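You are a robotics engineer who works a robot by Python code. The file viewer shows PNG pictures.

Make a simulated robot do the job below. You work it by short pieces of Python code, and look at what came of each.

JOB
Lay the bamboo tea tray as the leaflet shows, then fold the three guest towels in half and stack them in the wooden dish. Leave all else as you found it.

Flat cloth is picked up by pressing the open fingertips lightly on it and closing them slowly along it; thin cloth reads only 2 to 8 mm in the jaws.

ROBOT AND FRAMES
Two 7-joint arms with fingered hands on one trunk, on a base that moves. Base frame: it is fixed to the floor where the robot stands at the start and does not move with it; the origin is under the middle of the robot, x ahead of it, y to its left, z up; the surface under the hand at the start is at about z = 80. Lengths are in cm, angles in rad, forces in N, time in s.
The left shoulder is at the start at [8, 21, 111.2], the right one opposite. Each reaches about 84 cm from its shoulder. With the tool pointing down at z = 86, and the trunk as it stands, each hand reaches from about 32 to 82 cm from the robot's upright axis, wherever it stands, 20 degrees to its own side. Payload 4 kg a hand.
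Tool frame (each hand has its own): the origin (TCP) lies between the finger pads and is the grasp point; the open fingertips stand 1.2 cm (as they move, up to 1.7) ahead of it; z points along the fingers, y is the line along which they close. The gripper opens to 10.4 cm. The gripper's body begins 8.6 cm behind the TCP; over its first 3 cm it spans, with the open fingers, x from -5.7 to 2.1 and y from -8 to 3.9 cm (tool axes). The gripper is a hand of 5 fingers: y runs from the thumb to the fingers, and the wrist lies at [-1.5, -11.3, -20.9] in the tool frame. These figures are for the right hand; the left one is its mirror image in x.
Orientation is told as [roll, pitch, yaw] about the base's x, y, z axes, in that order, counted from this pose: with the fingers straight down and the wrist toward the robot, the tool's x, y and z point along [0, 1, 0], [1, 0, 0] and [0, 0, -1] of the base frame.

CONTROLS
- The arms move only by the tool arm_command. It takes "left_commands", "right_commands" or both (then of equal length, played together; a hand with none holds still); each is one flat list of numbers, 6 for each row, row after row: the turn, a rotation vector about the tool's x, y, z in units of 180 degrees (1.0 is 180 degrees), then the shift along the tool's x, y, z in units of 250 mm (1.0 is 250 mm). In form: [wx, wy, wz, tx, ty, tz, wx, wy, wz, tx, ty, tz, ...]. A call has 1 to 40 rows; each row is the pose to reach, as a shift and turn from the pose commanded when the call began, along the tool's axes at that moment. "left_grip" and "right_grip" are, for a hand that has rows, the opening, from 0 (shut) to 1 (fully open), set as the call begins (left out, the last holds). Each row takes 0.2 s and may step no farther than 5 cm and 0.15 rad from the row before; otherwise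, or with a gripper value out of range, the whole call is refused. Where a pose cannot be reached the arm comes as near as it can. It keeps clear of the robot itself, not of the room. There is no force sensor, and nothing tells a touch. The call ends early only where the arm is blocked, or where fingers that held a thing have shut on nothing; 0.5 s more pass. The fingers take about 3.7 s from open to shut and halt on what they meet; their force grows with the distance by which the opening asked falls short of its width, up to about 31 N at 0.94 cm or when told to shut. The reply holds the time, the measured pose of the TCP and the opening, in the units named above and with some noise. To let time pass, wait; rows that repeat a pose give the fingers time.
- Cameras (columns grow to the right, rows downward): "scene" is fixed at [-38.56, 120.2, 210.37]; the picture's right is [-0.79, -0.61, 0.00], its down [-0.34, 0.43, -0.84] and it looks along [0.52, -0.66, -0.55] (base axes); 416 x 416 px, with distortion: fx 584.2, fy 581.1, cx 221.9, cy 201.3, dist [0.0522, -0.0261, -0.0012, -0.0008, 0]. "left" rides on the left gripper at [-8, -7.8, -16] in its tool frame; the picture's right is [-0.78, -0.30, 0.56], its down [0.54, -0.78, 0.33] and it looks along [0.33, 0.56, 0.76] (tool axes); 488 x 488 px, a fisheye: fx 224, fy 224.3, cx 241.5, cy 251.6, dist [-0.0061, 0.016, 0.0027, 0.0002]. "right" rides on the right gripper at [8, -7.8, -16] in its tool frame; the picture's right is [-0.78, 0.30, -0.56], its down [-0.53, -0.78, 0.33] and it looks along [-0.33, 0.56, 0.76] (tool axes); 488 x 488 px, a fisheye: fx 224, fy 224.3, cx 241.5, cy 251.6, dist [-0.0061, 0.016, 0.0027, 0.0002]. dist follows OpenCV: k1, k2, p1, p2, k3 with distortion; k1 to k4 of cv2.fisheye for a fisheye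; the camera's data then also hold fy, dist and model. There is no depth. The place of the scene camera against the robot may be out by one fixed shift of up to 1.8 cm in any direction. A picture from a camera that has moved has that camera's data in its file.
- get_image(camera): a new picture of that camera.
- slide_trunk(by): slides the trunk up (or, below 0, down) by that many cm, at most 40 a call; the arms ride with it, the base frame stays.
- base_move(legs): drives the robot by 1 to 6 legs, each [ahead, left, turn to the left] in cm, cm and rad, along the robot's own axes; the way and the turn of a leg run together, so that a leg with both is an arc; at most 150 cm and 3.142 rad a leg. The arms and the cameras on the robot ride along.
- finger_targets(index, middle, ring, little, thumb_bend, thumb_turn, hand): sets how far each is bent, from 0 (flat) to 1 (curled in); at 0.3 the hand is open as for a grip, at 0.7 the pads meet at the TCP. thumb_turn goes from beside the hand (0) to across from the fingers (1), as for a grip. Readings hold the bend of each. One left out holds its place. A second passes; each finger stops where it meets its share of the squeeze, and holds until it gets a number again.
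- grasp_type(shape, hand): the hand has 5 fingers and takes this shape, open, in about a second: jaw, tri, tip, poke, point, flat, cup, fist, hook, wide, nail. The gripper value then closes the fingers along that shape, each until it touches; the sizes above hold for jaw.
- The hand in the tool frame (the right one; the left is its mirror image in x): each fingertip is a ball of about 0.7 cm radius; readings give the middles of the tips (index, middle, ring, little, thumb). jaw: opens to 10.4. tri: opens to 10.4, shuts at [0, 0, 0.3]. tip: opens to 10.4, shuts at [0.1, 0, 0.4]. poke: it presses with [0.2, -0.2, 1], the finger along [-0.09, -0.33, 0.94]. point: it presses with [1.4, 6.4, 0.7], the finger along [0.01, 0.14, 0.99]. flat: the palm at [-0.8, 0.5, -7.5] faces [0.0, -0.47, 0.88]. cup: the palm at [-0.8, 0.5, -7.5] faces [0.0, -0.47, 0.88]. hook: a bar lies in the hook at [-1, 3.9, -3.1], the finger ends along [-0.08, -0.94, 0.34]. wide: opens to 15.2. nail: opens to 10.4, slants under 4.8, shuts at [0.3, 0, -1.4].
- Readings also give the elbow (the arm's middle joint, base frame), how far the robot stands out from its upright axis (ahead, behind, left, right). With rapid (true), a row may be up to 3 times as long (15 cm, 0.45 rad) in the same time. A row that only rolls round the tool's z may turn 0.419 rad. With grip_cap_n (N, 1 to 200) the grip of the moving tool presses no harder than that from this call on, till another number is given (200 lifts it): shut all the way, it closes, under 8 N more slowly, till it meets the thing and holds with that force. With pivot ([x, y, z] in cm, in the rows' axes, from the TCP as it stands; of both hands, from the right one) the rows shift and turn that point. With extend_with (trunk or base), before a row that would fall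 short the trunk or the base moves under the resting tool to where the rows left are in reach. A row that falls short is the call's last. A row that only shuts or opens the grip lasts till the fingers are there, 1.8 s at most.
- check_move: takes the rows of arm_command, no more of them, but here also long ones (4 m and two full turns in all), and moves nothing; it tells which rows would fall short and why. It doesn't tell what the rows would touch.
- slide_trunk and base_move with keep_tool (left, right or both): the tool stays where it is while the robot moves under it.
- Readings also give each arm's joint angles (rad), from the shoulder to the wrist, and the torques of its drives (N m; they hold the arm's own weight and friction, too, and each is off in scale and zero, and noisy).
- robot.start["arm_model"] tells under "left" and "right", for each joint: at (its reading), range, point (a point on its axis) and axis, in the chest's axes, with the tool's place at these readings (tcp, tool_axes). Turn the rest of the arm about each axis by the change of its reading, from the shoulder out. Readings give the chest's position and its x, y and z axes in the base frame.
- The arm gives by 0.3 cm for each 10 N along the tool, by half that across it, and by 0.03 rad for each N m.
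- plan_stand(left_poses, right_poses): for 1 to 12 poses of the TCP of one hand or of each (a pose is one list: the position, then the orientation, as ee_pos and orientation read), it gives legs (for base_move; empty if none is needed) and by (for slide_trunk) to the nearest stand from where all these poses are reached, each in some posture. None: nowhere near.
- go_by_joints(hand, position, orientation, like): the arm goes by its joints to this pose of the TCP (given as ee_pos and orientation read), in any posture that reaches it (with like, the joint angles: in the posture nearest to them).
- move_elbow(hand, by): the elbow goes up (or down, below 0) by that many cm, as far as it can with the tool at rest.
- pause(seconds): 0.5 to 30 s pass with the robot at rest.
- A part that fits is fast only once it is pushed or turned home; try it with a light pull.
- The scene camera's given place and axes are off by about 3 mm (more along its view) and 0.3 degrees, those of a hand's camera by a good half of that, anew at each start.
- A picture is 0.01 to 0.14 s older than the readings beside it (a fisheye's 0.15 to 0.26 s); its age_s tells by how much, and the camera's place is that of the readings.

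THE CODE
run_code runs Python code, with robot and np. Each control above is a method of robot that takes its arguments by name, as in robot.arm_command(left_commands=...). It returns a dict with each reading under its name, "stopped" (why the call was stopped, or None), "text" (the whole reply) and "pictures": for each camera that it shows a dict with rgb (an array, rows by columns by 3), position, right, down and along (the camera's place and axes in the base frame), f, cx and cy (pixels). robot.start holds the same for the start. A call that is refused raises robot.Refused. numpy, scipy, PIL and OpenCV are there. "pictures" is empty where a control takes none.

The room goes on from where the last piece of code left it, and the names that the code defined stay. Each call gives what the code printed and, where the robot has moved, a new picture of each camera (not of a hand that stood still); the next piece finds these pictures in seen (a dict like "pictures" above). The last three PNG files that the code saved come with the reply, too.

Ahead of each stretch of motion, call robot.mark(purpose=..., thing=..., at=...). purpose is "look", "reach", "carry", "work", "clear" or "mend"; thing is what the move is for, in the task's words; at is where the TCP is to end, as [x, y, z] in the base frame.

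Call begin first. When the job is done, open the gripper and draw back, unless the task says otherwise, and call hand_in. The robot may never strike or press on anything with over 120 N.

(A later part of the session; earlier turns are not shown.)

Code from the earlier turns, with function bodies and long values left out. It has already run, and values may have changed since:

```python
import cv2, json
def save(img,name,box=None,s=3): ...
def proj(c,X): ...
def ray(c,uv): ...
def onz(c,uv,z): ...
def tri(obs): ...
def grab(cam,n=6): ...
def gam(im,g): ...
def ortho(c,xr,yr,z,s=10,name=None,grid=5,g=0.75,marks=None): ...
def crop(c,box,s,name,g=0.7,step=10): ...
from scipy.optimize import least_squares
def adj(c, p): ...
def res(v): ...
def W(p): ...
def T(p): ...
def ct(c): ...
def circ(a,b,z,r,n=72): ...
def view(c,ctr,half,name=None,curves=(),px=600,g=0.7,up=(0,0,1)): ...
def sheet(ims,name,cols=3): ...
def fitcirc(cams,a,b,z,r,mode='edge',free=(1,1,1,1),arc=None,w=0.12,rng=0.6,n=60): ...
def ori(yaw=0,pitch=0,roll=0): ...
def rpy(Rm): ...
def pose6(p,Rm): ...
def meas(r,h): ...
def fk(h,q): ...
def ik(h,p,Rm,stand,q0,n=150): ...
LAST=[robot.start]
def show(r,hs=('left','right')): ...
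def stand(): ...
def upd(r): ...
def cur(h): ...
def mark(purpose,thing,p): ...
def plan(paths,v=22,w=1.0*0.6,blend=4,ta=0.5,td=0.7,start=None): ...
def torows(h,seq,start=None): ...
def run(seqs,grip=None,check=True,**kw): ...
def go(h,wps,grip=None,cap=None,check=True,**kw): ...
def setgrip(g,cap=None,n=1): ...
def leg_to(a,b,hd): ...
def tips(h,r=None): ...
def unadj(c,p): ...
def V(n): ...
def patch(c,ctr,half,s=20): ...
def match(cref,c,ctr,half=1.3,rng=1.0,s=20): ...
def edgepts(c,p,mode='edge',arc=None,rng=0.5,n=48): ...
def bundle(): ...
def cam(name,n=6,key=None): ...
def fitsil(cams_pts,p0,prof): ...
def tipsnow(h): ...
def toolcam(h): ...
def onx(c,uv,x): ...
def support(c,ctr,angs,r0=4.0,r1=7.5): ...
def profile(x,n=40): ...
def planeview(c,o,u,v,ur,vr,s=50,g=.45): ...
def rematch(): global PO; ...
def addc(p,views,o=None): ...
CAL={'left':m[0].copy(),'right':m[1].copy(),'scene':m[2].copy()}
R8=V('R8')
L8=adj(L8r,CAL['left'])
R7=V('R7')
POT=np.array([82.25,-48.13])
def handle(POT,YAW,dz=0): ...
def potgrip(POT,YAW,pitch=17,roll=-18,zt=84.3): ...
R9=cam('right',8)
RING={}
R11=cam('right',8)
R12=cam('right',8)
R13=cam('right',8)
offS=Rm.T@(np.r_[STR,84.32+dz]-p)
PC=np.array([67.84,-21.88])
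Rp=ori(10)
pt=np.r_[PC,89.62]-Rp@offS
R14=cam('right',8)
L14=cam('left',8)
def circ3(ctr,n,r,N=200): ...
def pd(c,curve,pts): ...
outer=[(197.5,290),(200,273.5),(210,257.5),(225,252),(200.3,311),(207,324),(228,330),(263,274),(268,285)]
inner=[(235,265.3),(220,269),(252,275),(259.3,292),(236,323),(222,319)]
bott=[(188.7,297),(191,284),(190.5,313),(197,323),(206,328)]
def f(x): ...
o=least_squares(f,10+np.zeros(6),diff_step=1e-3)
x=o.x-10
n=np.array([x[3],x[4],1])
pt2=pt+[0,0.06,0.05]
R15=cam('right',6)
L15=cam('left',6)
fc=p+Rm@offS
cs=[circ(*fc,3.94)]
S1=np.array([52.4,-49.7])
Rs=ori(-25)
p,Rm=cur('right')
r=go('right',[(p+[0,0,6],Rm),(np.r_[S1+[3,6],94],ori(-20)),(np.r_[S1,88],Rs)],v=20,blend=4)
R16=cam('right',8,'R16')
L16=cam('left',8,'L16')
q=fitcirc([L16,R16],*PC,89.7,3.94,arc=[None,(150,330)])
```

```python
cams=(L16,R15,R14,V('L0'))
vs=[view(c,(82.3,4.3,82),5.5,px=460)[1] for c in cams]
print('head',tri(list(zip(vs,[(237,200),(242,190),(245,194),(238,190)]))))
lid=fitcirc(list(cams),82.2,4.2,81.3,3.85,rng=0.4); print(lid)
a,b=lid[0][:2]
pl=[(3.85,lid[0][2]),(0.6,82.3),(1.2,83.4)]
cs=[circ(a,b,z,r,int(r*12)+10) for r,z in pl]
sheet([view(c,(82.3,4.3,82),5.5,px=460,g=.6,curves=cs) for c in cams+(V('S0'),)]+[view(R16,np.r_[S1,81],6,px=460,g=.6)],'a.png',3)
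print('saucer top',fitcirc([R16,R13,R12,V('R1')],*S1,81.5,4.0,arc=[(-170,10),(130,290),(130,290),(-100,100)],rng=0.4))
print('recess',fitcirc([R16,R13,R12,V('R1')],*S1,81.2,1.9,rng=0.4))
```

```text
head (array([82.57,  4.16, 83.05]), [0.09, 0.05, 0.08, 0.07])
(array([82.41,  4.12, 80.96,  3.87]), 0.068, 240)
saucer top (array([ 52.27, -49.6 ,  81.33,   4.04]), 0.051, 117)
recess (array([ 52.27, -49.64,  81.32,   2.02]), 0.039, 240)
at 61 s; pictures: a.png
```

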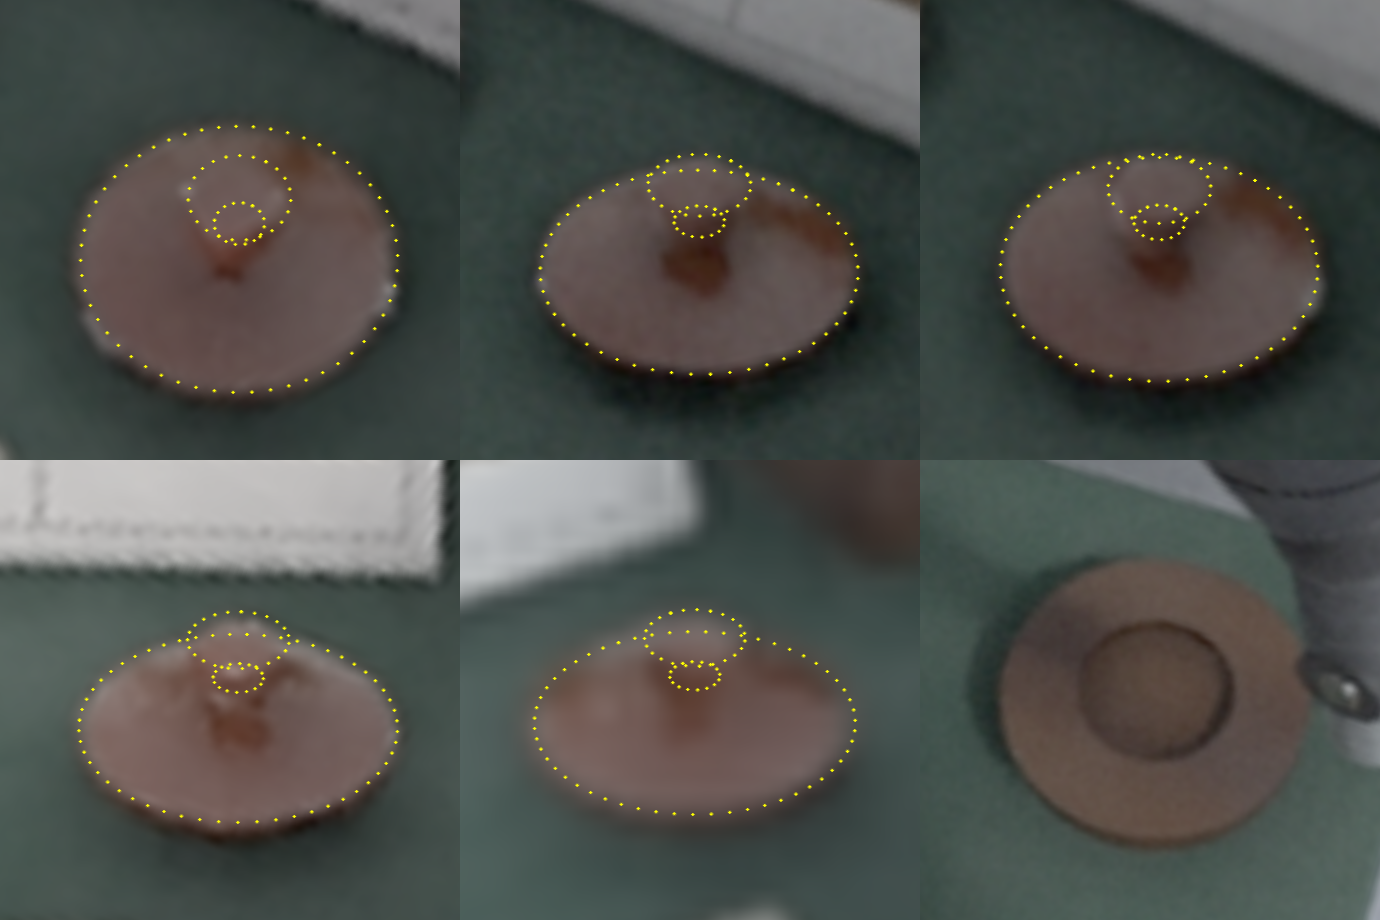

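```python
LID=np.array([82.43,4.15]); Rl=ori(-10); pl=np.r_[LID,83.1]
mark('reach','lid',pl)
r=upd(robot.grasp_type(shape='tri',hand='left'))
r=go('left',[(pl+[-2,-1,12],Rl),(pl+[0,0,4.5],Rl)],grip=4.6/10.4,v=18)
print(r['left_fingertips'])
L17=cam('left',8,'L17')
print('lid',fitcirc([L17],*LID,81.0,3.87,rng=0.4,free=(1,1,0,1),arc=[(150,360)]),fitcirc([L17,R15,L16],*LID,81.0,3.87,rng=0.4,arc=[(150,360),None,None]))
print('flange',fitcirc([L17,L16],68.1,-21.9,89.7,3.94))
cs=[circ(*LID,z,r_,int(r_*12)+10) for r_,z in [(3.87,81),(1.15,83.1)]]+[tips('left')[[0,1,4]]]
sheet([view(L17,np.r_[LID,83],7,px=700,g=.6,curves=cs),view(L17,np.r_[PC,88],10,px=700,g=.6)],'a.png',2)
```

```text
t 65.4 stopped: None
left [82.34  4.24 87.7 ] yaw -10.0 pitch -0.1 roll 0.1 gap 4.55 elbow [ 41.97   3.92 103.2 ] q [-0.963, 0.866, 1.114, 1.281, -0.586, -1.086, -0.293]
[[-0.95, 2.99, 0.43], [0.92, 3.0, 0.43], [2.5, -0.68, -5.5], [3.65, -0.81, -6.19], [0.01, -3.07, 0.32]]
lid (array([82.38,  4.2 , 81.  ,  3.86]), 0.016, 35) (array([82.35,  4.15, 81.02,  3.85]), 0.05, 155)
Traceback (most recent call last):
  File "code45", line 9, in <module>
    print('flange',fitcirc([L17,L16],68.1,-21.9,89.7,3.94))
                   ~~~~~~~^^^^^^^^^^^^^^^^^^^^^^^^^^^^^^^^
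  File "code9", line 43, in fitcirc
    o=least_squares(f,p[fr],loss='cauchy',f_scale=0.06); p[fr]=o.x
  File "code9", line 41, in f
    q=p.copy(); q[fr]=x; X=Pp+Dd*((q[2]-Pp[:,2])/Dd[:,2])[:,None]
                                        ~~^^^^^
IndexError: too many indices for array: array is 1-dimensional, but 2 were indexed
at 65 s; pictures: scene, left
```

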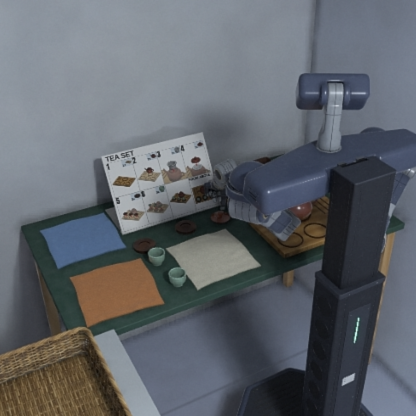

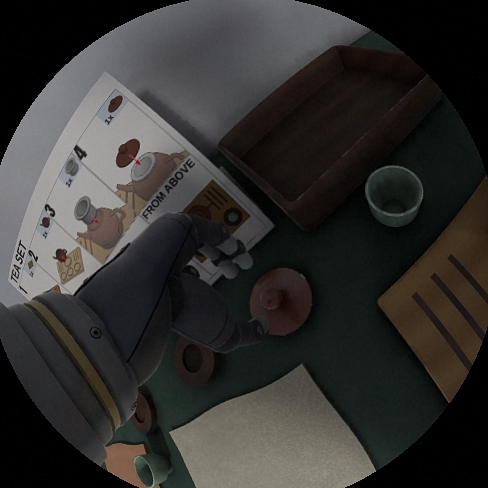

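```python
LID=np.array([82.37,4.17])
cs=[circ(*LID,z,r_,int(r_*12)+10) for r_,z in [(3.87,81),(1.15,83.1)]]+[tips('left')[[0,1,4]]]
S17=cam('scene',6)
sheet([view(L17,np.r_[LID,82],5,px=700,g=.55,curves=cs),view(L17,(97,10,92),16,px=700,g=.9)],'a.png',2)
crop(S17,(270,180,340,260),9,'b.png');
```

```text
at 65 s; pictures: a.png, b.png
```

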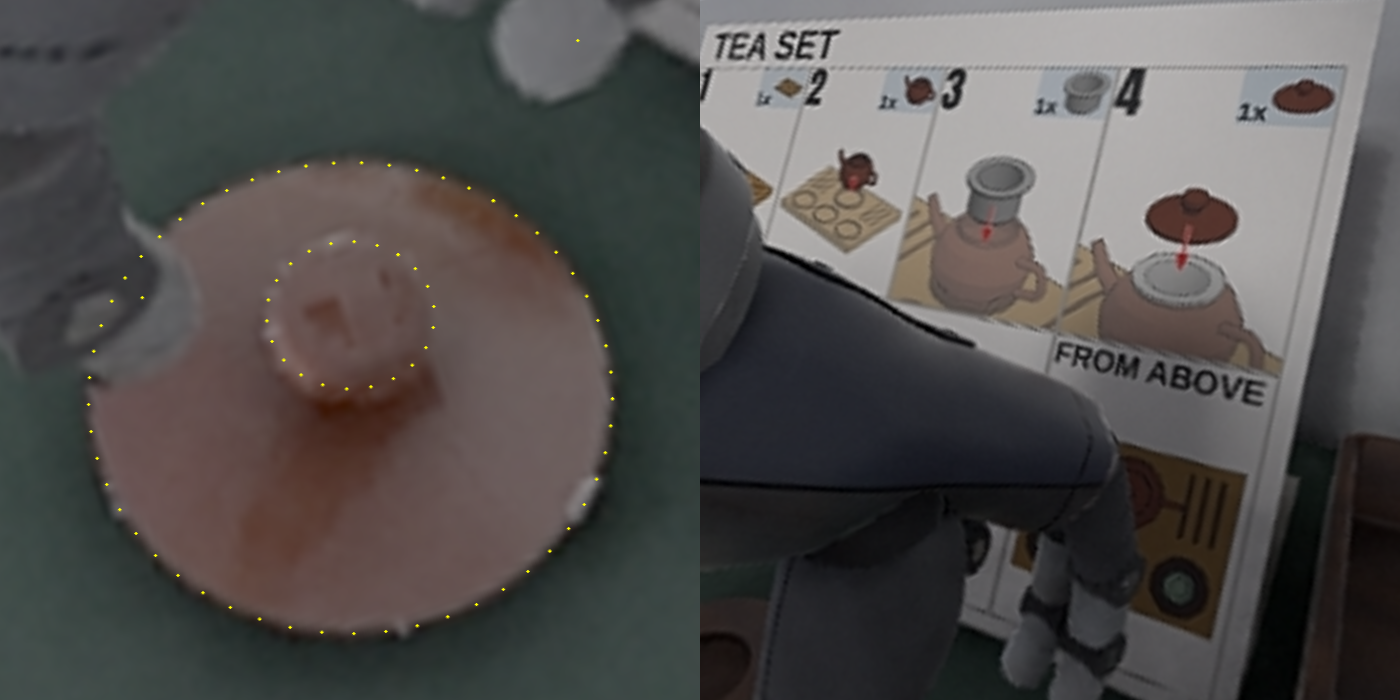

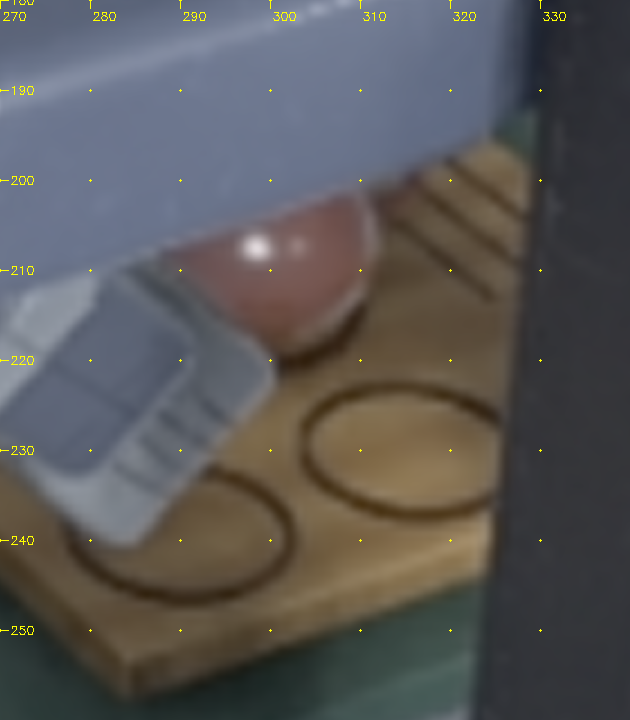

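```python
pl=np.r_[LID,83.02]+Rl@np.array([0,0.08,0])
r=go('left',[(pl,Rl)],v=6); print(tips('left'))
r=setgrip({'left':1.3/10.4},cap=10); print(r['left_fingertips']); print(tips('left'))
p,Rm=cur('left'); P_grip=(p.copy(),Rm.copy()); offL=Rm.T@(np.r_[LID,81.0]-p); print(offL)
mark('carry','lid',(68.1,-21.9,92.3))
r=go('left',[(p+[0,0,3],Rm)],v=6)
L18=cam('left',8); p,Rm=cur('left'); c0=p+Rm@offL
print(c0,fitcirc([L18],*c0,3.86,rng=0.4,free=(1,1,0,1),arc=[(200,350)]))
sheet([view(L18,c0,6,px=700,g=.55,curves=[circ(*c0,3.86)])],'a.png',1)
```

```text
t 67.0 stopped: None
left [82.38  4.1  83.  ] yaw -10.0 pitch -0.1 roll 0.1 gap 4.55 elbow [ 41.46   5.12 101.8 ] q [-0.949, 0.799, 1.126, 1.187, -0.55, -0.967, -0.262]
[[85.16  2.64 82.56]
 [85.49  4.48 82.57]
 [82.15  6.67 88.51]
 [82.22  7.82 89.2 ]
 [79.35  4.64 82.69]]
t 68.5 stopped: None
left [82.37  4.09 82.99] yaw -10.0 pitch -0.1 roll 0.1 gap 1.72 elbow [ 41.46   5.12 101.8 ] q [-0.949, 0.799, 1.126, 1.187, -0.55, -0.967, -0.262]
[[-0.93, 1.49, 0.4], [0.89, 1.25, 0.28], [2.51, -0.75, -6.04], [3.64, -0.71, -6.64], [0.04, -1.57, 0.23]]
[[83.67  2.92 82.59]
 [83.75  4.75 82.71]
 [82.07  6.68 89.04]
 [82.31  7.79 89.64]
 [80.83  4.41 82.76]]
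[ 0.07 -0.01  1.99]
t 70.0 stopped: None
left [82.41  4.11 86.03] yaw -10.0 pitch -0.1 roll 0.1 gap 1.58 elbow [ 41.76   4.16 102.7 ] q [-0.962, 0.848, 1.126, 1.248, -0.578, -1.042, -0.284]
[82.42  4.19 84.04] (array([82.28,  4.18, 84.04,  3.91]), 0.024, 25)
at 70 s; pictures: scene, left, a.png
```

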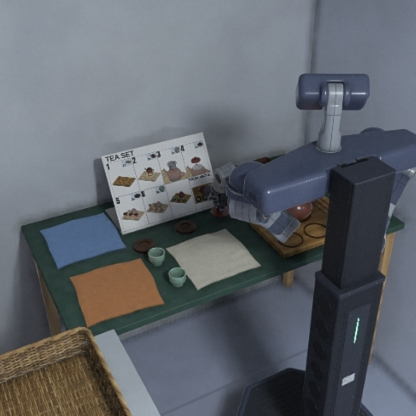

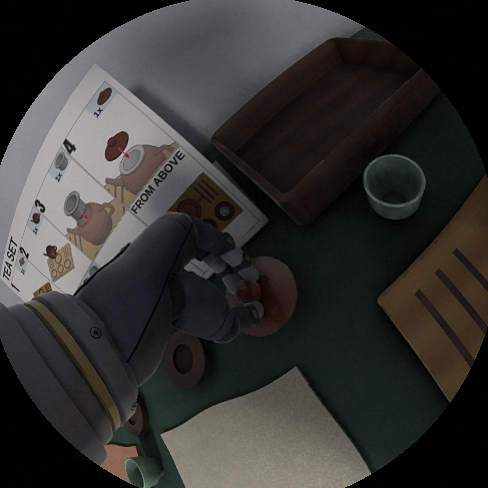

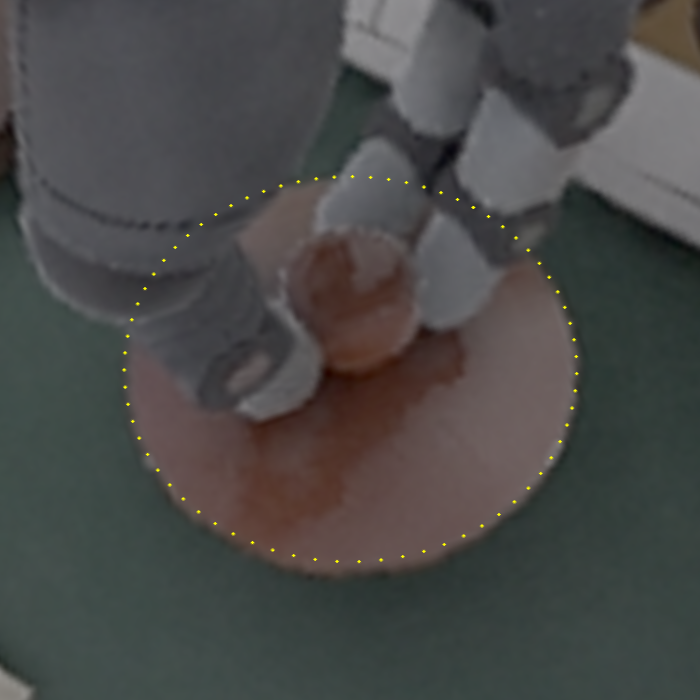

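```python
offL=Rm.T@(np.r_[82.33,4.18,84.0]-p)
FC=np.array([68.05,-21.87]); Rp=ori(-35); pt=np.r_[FC,89.9]-Rp@offL; print(pt)
r=go('left',[(p+[-2,-3,11],Rm),(pt+[0,0,7],Rp),(pt+[0,0,5],Rp)],v=18,blend=5)
L19=cam('left',8,'L19'); p,Rm=cur('left'); c0=p+Rm@offL
print('lid',c0,fitcirc([L19],*c0,3.87,rng=0.4,free=(1,1,0,0),arc=[(180,330)]))
print('flange',fitcirc([L19,V('L16')],*FC,89.7,3.94,arc=[(150,290),None],rng=0.4))
print('flange in',fitcirc([L19,V('L16')],*FC,89.7,2.63,arc=[(160,280),None],rng=0.4))
sheet([view(L19,np.r_[FC,91],9,px=900,g=.6,curves=[circ(*c0,3.87),circ(*FC,89.7,3.94)])],'a.png',1)
```

```text
[ 68.1  -21.96  91.93]
t 73.3 stopped: None
left [ 68.   -21.94  96.95] yaw -34.9 pitch 0.4 roll -0.1 gap 1.58 elbow [ 33.93  -1.94 107.1 ] q [-1.382, 1.04, 0.911, 1.208, -0.724, -1.241, -0.117]
lid [ 67.97 -21.86  94.92] (array([ 67.9 , -21.92,  94.92,   3.87]), 0.049, 26)
flange (array([ 67.88, -21.68,  90.44,   3.9 ]), 0.049, 83)
flange in (array([ 67.88, -21.67,  90.37,   2.71]), 0.04, 80)
at 73 s; pictures: scene, left, a.png
```

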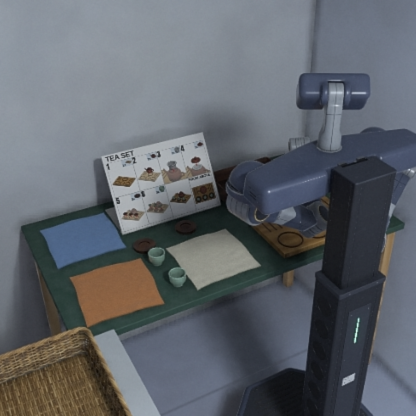

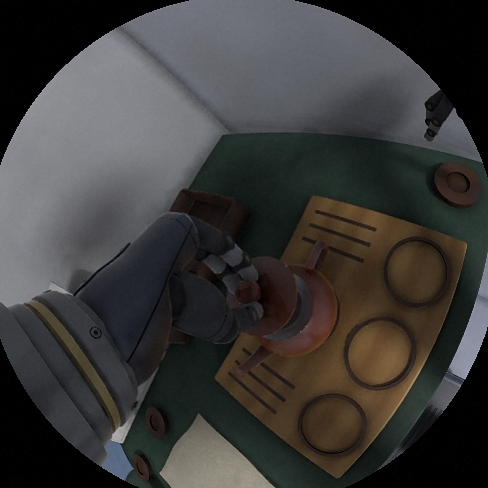

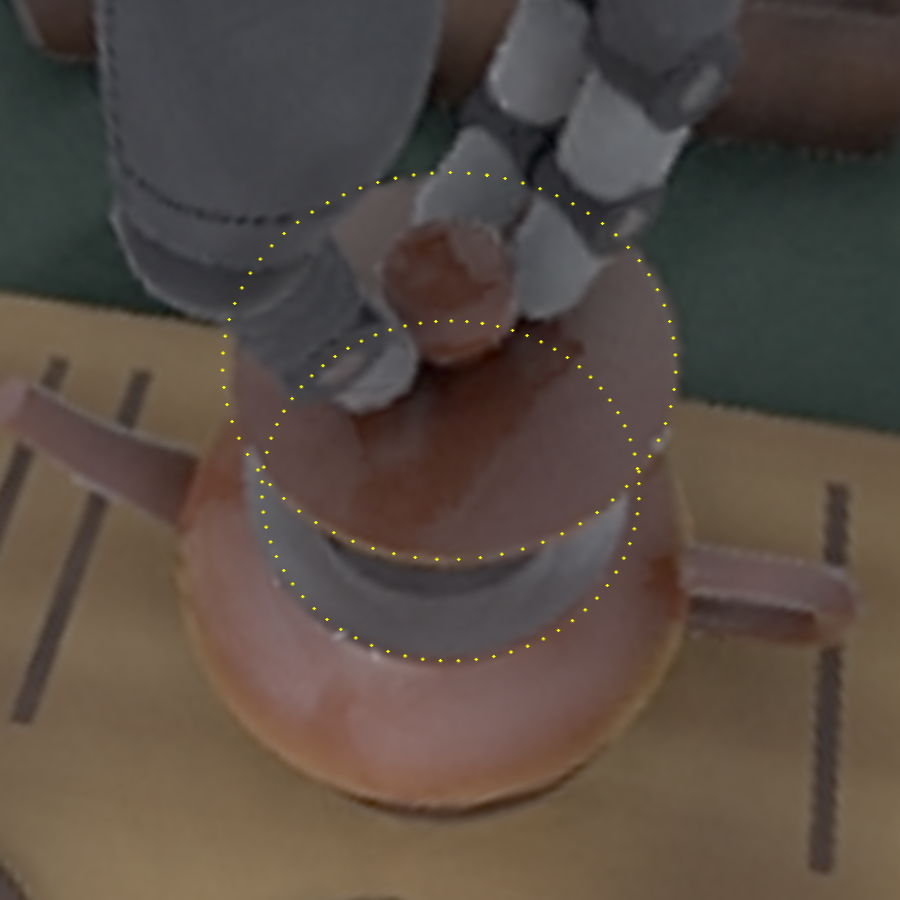

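```python
def handle(POT,YAW,dz=0):
    u=np.array([np.cos(np.radians(YAW)),np.sin(np.radians(YAW)),0])
    pr=np.array([(5.8,85.65),(6.7,85.8),(7.7,85.85),(8.5,85.55),(9.1,84.9),(9.3,84.1),(9.1,83.2),(8.45,82.65),(7.2,82.3),(6.1,82.1),(-9.25,87.35),(-8.4,85.8),(-7.1,84.3),(-6.2,83.6)])
    return np.c_[np.tile(POT,(len(pr),1)),pr[:,1]+dz]-pr[:,:1]*u
R19=cam('right',8); S19=cam('scene',8)
cs=[handle(PC,90,1.9),circ(*PC,83.7+1.9,5.96),circ(*RING['P'][:2],82.15,5.2)]
ims=[view(c,np.r_[PC,86],11,px=460,g=.6,curves=cs) for c in (L19,V('L16'),R19,R12,S19)]+[view(R8,np.r_[POT,84.1],11,px=460,g=.55,curves=[handle(POT,13.3),circ(*POT,83.7,5.96)])]
sheet(ims,'a.png',3)
sheet([view(R19,np.r_[PC+[0,-4],85],6,px=700,g=.55,curves=cs),view(S19,np.r_[PC,86],10,px=700,g=.7)],'b.png',2)
```

```text
at 73 s; pictures: a.png, b.png
```

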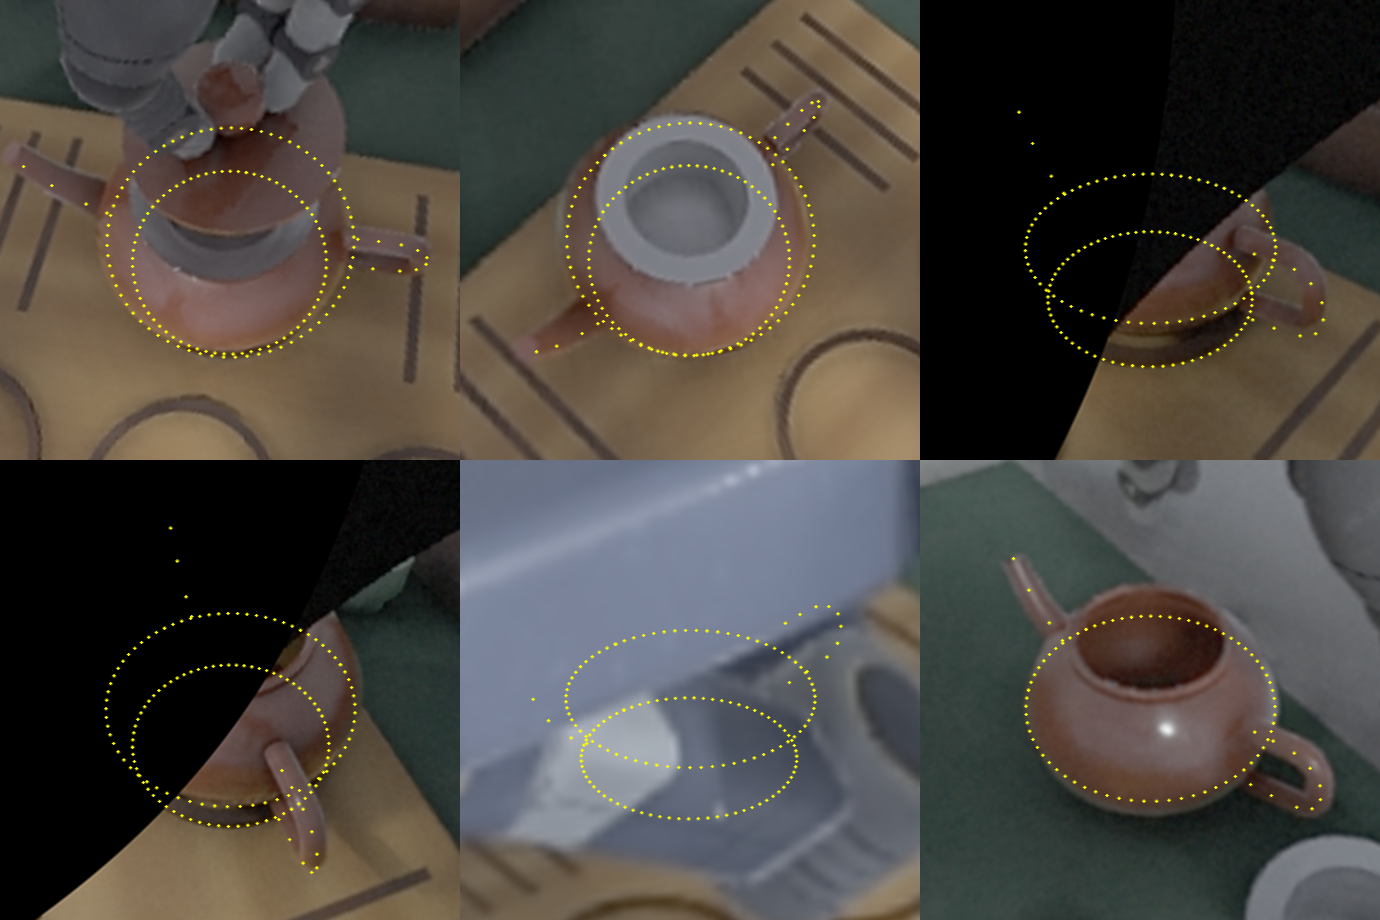

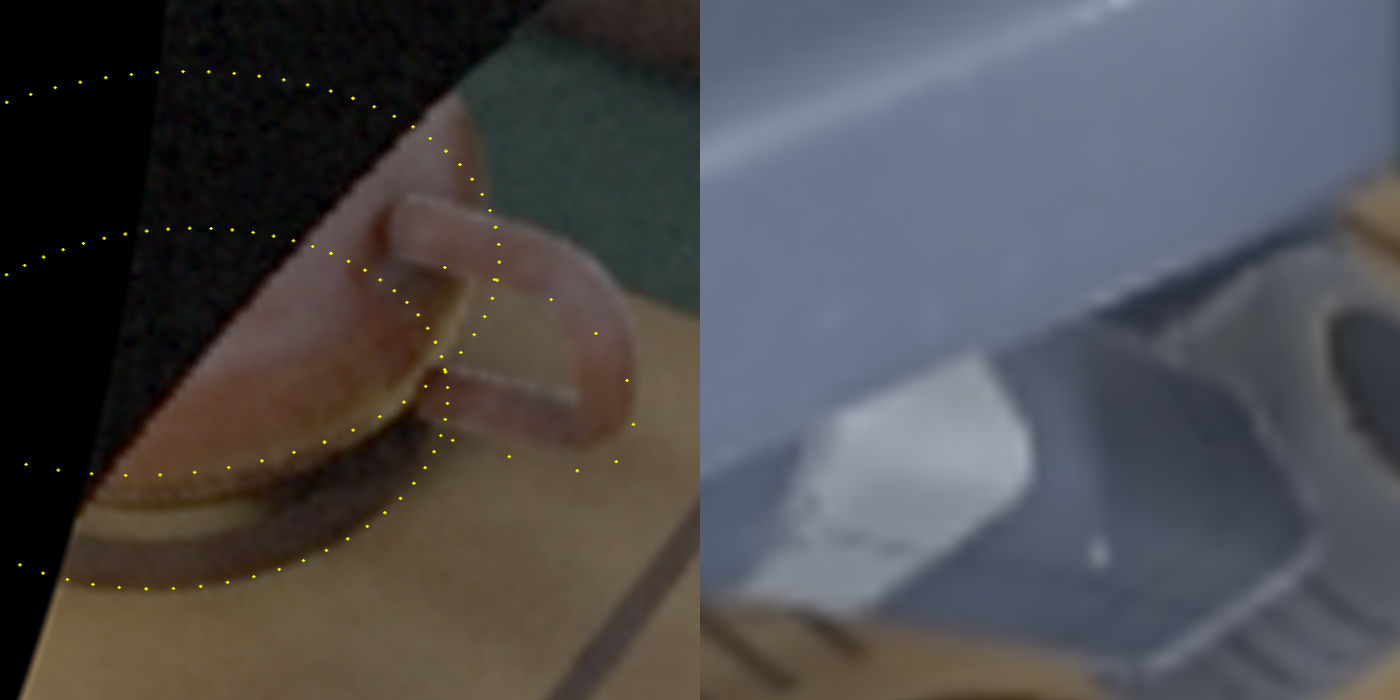

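```python
VS={}
def multi(items,half,name,px=340,cols=4,g=.55):
    ims=[]
    for k,(nm,c,ctr) in enumerate(items):
        im,VS[nm]=view(c,ctr,half,px=px,g=g); cv2.putText(im,nm,(4,14),0,0.5,(255,255,0),1); cv2.drawMarker(im,(px//2,px//2),(255,255,0),0,8,1); ims.append(im)
    sheet(ims,name,cols)
st0=np.array([91.25,-46.0,87.4]); st1=np.array([67.85,-12.55,89.8])
R9b=adj(unadj(R9,CAL['right']),CAL['right'])
multi([('R7',R7,st0),('R8',R8,st0),('R9',R9,st0),('L8',L8,st0),('L19',L19,st1),('L16',V('L16'),st1),('R14',R14,st1),('R15',R15,st1),('hR19',R19,(67.85,-31.1,86.6)),('hR12',R12,(67.85,-31.1,86.6)),('hL19',L19,(67.85,-31.1,86.6)),('hL16',V('L16'),(67.85,-31.1,86.6))],2.5,'a.png')
sheet([view(c,(67.8,-21.8,82.3),7,px=690,g=.7) for c in (V('L1'),V('L0'),R11,V('R0'))],'b.png',2)
```

```text
at 73 s; pictures: a.png, b.png
```

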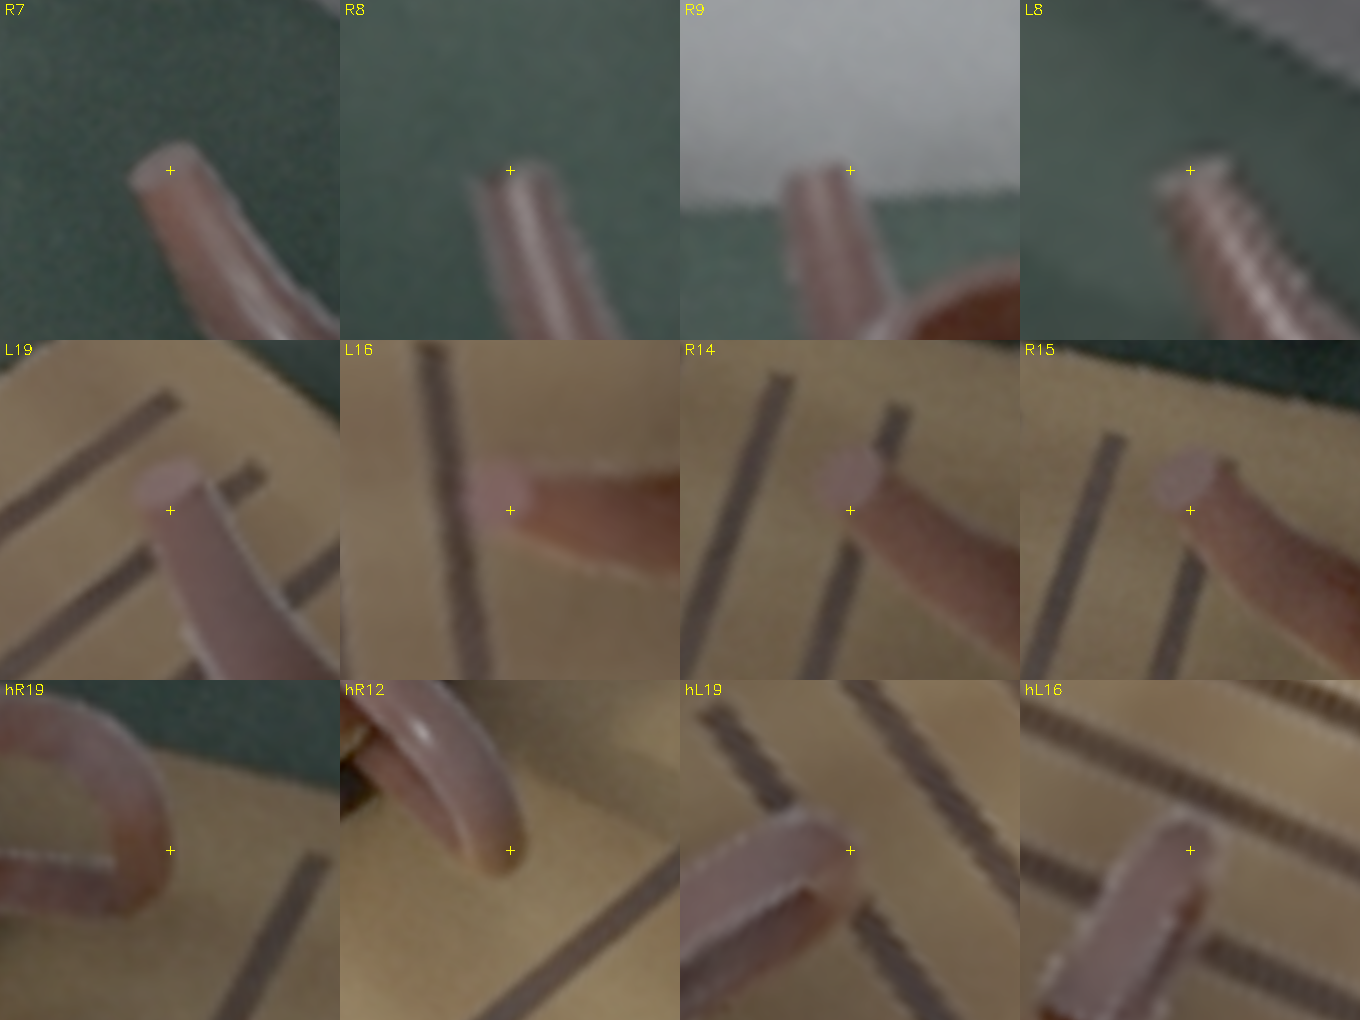

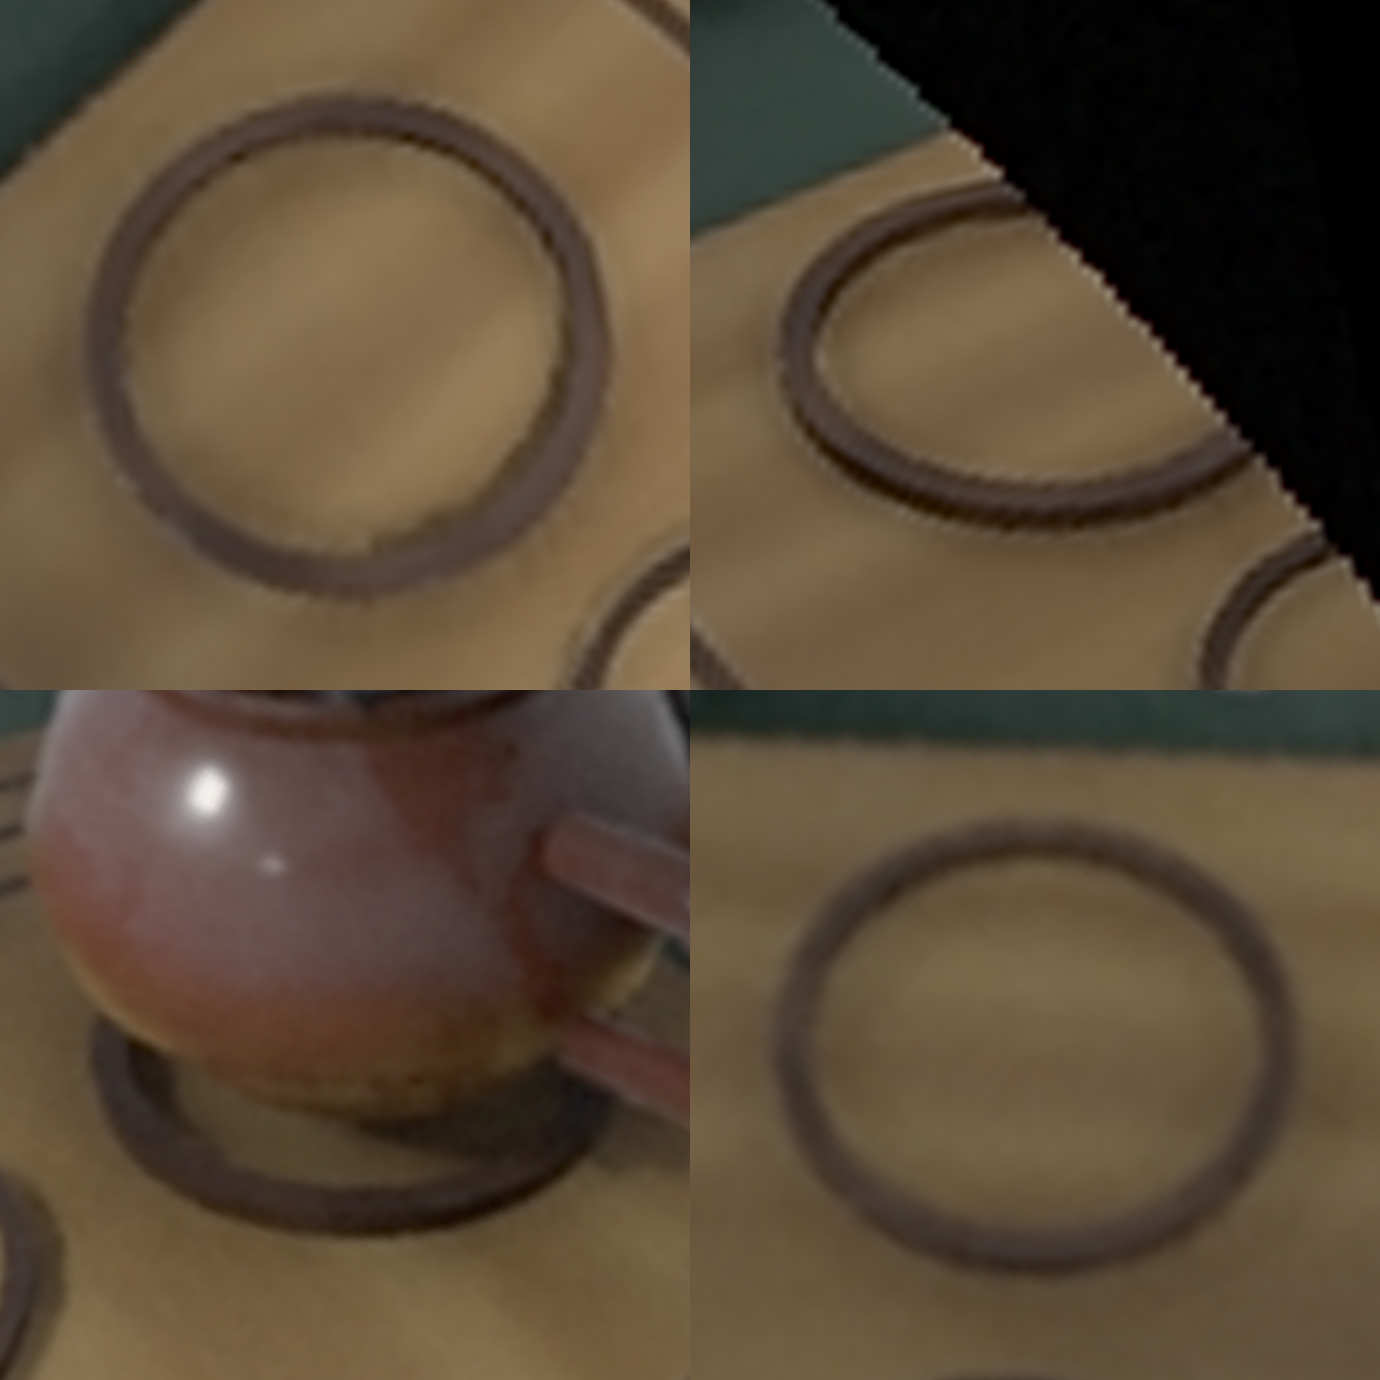

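```python
print('table',tri([(VS['R7'],(163,166)),(VS['L8'],(172,172)),(VS['R8'],(175,168))]))
print('tray',tri([(VS['L19'],(168,143)),(VS['L16'],(160,155)),(VS['R14'],(168,140)),(VS['R15'],(166,140))]))
# tray's right face and front face seen side-on
ims=[planeview(R8,[0,-39.85,0],[1,0,0],[0,0,1],(70,80),(78,85),s=65,g=.55),planeview(V('L0'),[49.3,0,0],[0,-1,0],[0,0,1],(1,11),(78,85),s=65,g=.6),planeview(V('S0'),[49.3,0,0],[0,-1,0],[0,0,1],(1,11),(78,85),s=65,g=.6),planeview(R7,[76,0,0],[0,-1,0],[0,0,1],(32,42),(78,85),s=65,g=.5)]
sheet(ims,'a.png',2)
ortho(R19,(44,80),(-58,-25),82.2,30,'b.png',grid=1,g=.55);
```

```text
table (array([ 91.41, -46.12,  87.26]), [0.08, 0.08, 0.04])
tray (array([ 67.97, -12.44,  90.36]), [0.07, 0.05, 0.08, 0.03])
at 73 s; pictures: a.png, b.png
```

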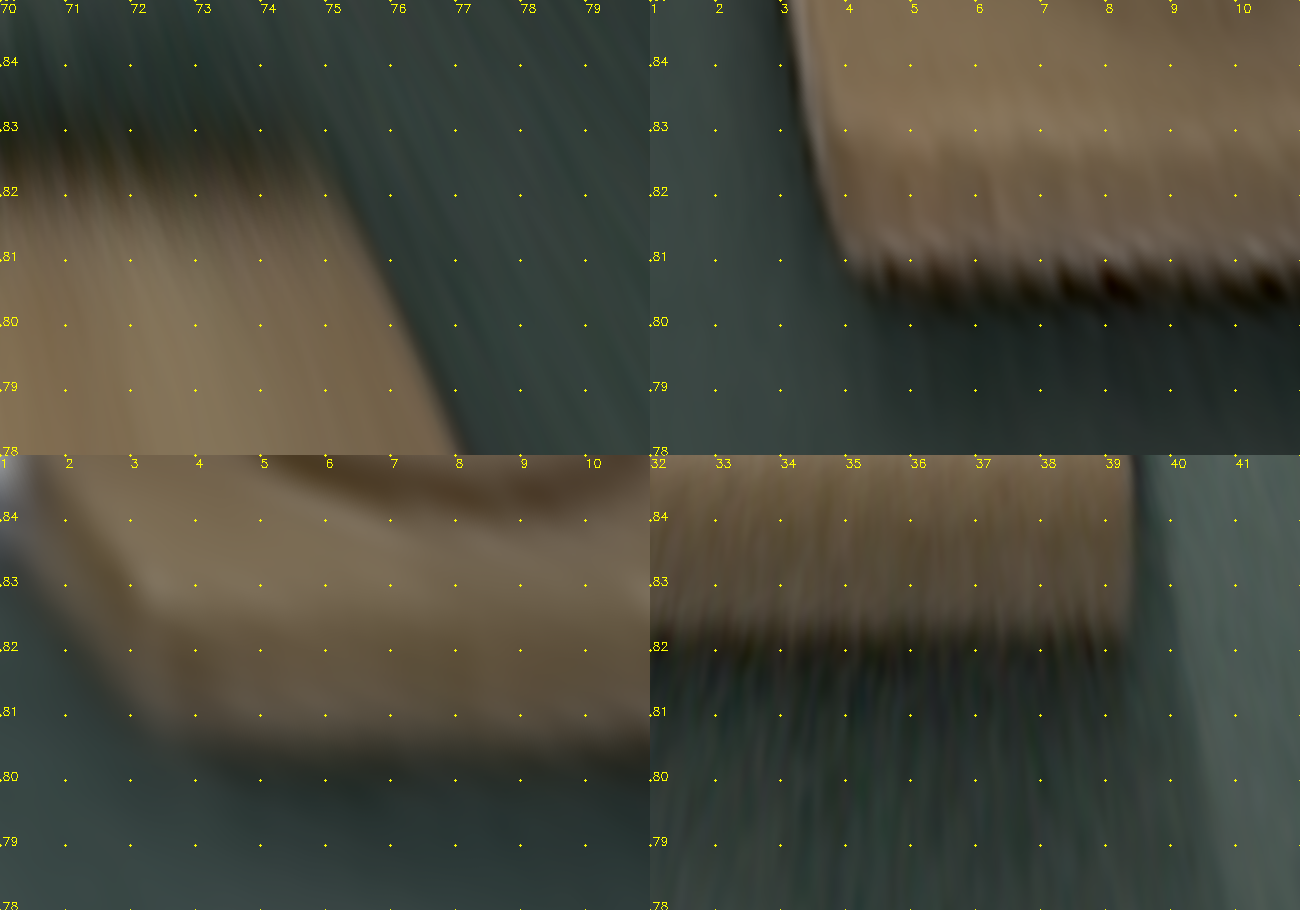

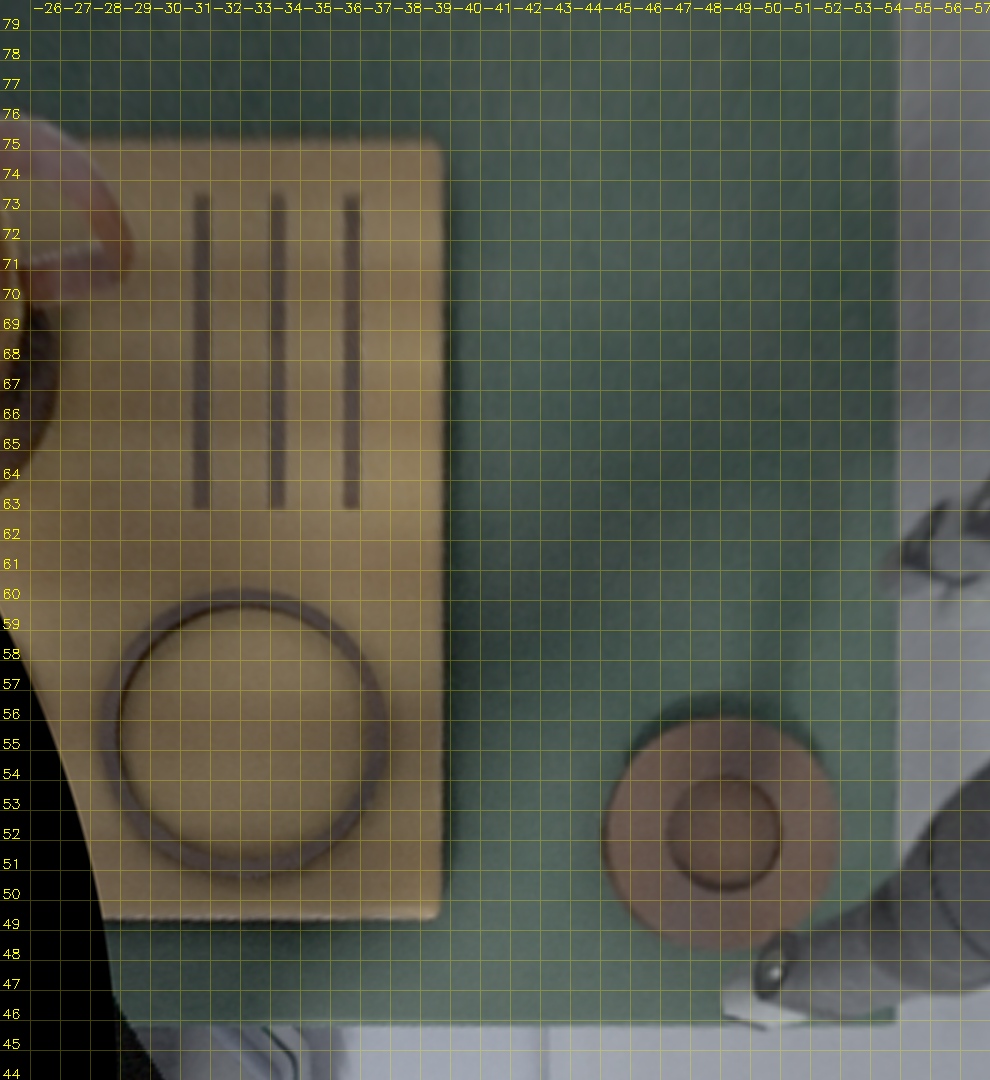

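```python
h0=np.array([74.8,-49.9,84.1]); h1=np.array([67.85,-29.4,86.7])
multi([('R8',R8,h0),('R9',R9,h0),('R7',R7,h0),('R19',R19,h1),('R12',R12,h1),('L19',L19,h1)],3.4,'a.png',px=460,cols=3,g=.5)
```

```text
at 73 s; pictures: a.png
```

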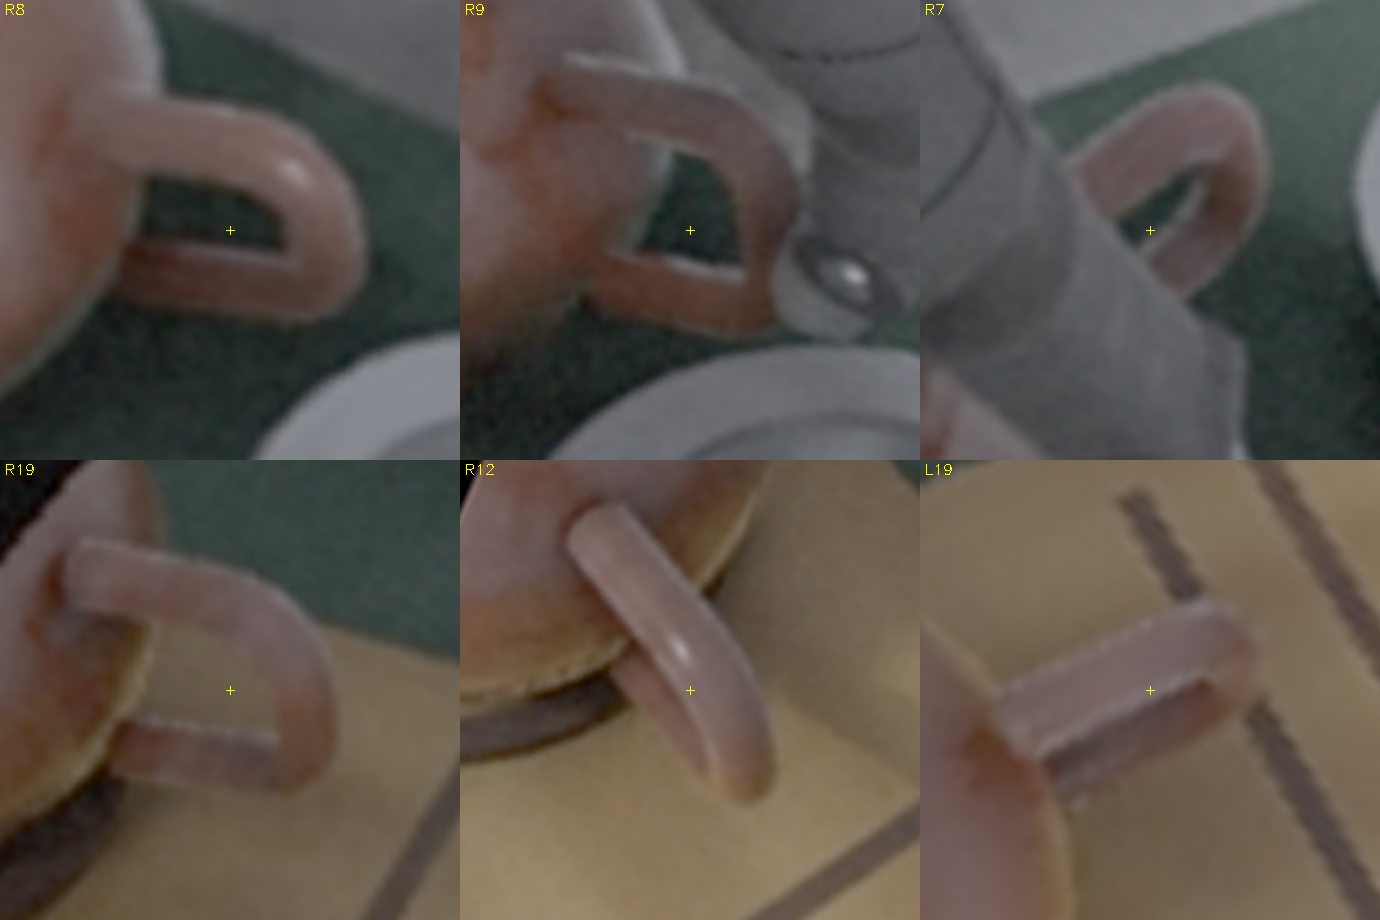

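```python
from scipy.interpolate import CubicSpline
E={'R8':[(170,97),(230,102),(290,118),(335,158),(360,210),(367,260),(352,300),(300,322),(230,318),(160,310),(160,175),(220,182),(265,203),(285,235),(240,247),(170,243)],
'R9':[(130,55),(200,70),(270,95),(315,140),(340,185),(150,310),(220,330),(290,338),(215,148),(260,170),(280,220),(240,262),(190,252)],
'R7':[(160,153),(220,108),(275,85),(320,97),(347,150),(345,210),(310,262),(275,295),(200,215),(245,178),(265,205),(230,245)],
'R19':[(110,82),(180,96),(250,115),(300,152),(330,205),(337,270),(322,315),(280,333),(200,326),(130,315),(160,163),(220,176),(260,205),(277,240),(240,268),(160,260)],
'R12':[(175,58),(225,112),(270,170),(300,230),(315,300),(290,344),(245,318),(200,275),(160,220),(115,100),(165,165)],
'L19':[(90,235),(160,200),(230,163),(290,141),(335,170),(338,225),(300,268),(230,305),(165,335)]}
c0_=np.array([(5.2,85.5),(7,85.8),(8.5,85.5),(9.3,84.2),(8.7,82.8),(7.2,82.3),(5.4,82.0)])
def f(x):
    cp=c0_+x[:14].reshape(7,2); cl=CubicSpline(np.arange(7),cp)(np.linspace(0,6,240)); rho=0.55+x[14]; out=[]
    for k,pts in E.items():
        if k in('R8','R9','R7'): ctr=np.r_[POT,0]; yaw=np.radians(13.3)+x[15]; 
        else: ctr=np.r_[PC,0]+x[16:19]+[0,0,2.5]; yaw=np.radians(89.5)
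        if k=='R9': ctr=ctr+np.r_[x[19:21],0]
        P=ctr+np.c_[-cl[:,0]*np.cos(yaw),-cl[:,0]*np.sin(yaw),cl[:,1]]-VS[k]['position']
        for d in ray(VS[k],pts): out.append((np.linalg.norm(np.cross(P,d),axis=1).min()-rho)/0.04)
    return np.r_[out,x[:14]/0.5,x[19:21]/0.1]
o=least_squares(lambda y:f(y-10),10+np.zeros(21),diff_step=2e-4,loss='soft_l1'); x=o.x-10
cov=np.linalg.inv(o.jac.T@o.jac)
print(c0_+x[:14].reshape(7,2),x[14:],'rise',2.5+x[18],'sd',np.sqrt(np.diag(cov))[16:19],np.std(o.fun))
```

```text
[[ 5.22 85.86]
 [ 7.11 86.06]
 [ 8.69 85.86]
 [ 9.32 84.22]
 [ 8.59 83.26]
 [ 6.94 82.81]
 [ 5.4  82.06]] [-0.06 -0.01  0.07  0.51 -0.27 -0.05 -0.01] rise 2.229991294915971 sd [0.03 0.03 0.06] 1.9735780875451585
at 73 s; pictures: none, as the robot has not moved
```

```python
ZT=80.0; ZTR=82.2
p,Rm=cur('left'); pt=p+[0.03,0.23,0]; pt[2]=92.6
r=go('left',[(pt+[0,0,2],Rp),(pt,Rp)],v=4,blend=1); print(r['left_joint torques'],r['left_fingertips'])
L20=cam('left',8); p,Rm=cur('left'); c0=p+Rm@offL
print('lid',c0,fitcirc([L20],*c0,3.87,rng=0.3,free=(1,1,0,0),arc=[(180,330)]))
sheet([view(L20,np.r_[FC,90],7,px=900,g=.55,curves=[circ(*c0,3.87,36)])],'a.png',1)
```

```text
t 75.6 stopped: None
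left [ 68.04 -21.69  92.7 ] yaw -34.9 pitch -0.2 roll -0.1 gap 1.42 elbow [ 33.83  -0.68 105.3 ] q [-1.377, 0.967, 0.929, 1.169, -0.682, -1.164, -0.096]
[-0.65, 12.61, -3.31, 5.15, -0.04, 0.63, -0.08] [[-0.93, 1.49, 0.4], [0.87, 1.22, 0.25], [2.46, -0.52, -6.44], [3.67, -0.65, -6.88], [-0.12, -1.58, 0.31]]
lid [ 67.98 -21.6   90.67] (array([ 67.8 , -21.63,  90.67,   3.87]), 0.027, 26)
at 76 s; pictures: scene, left, a.png
```

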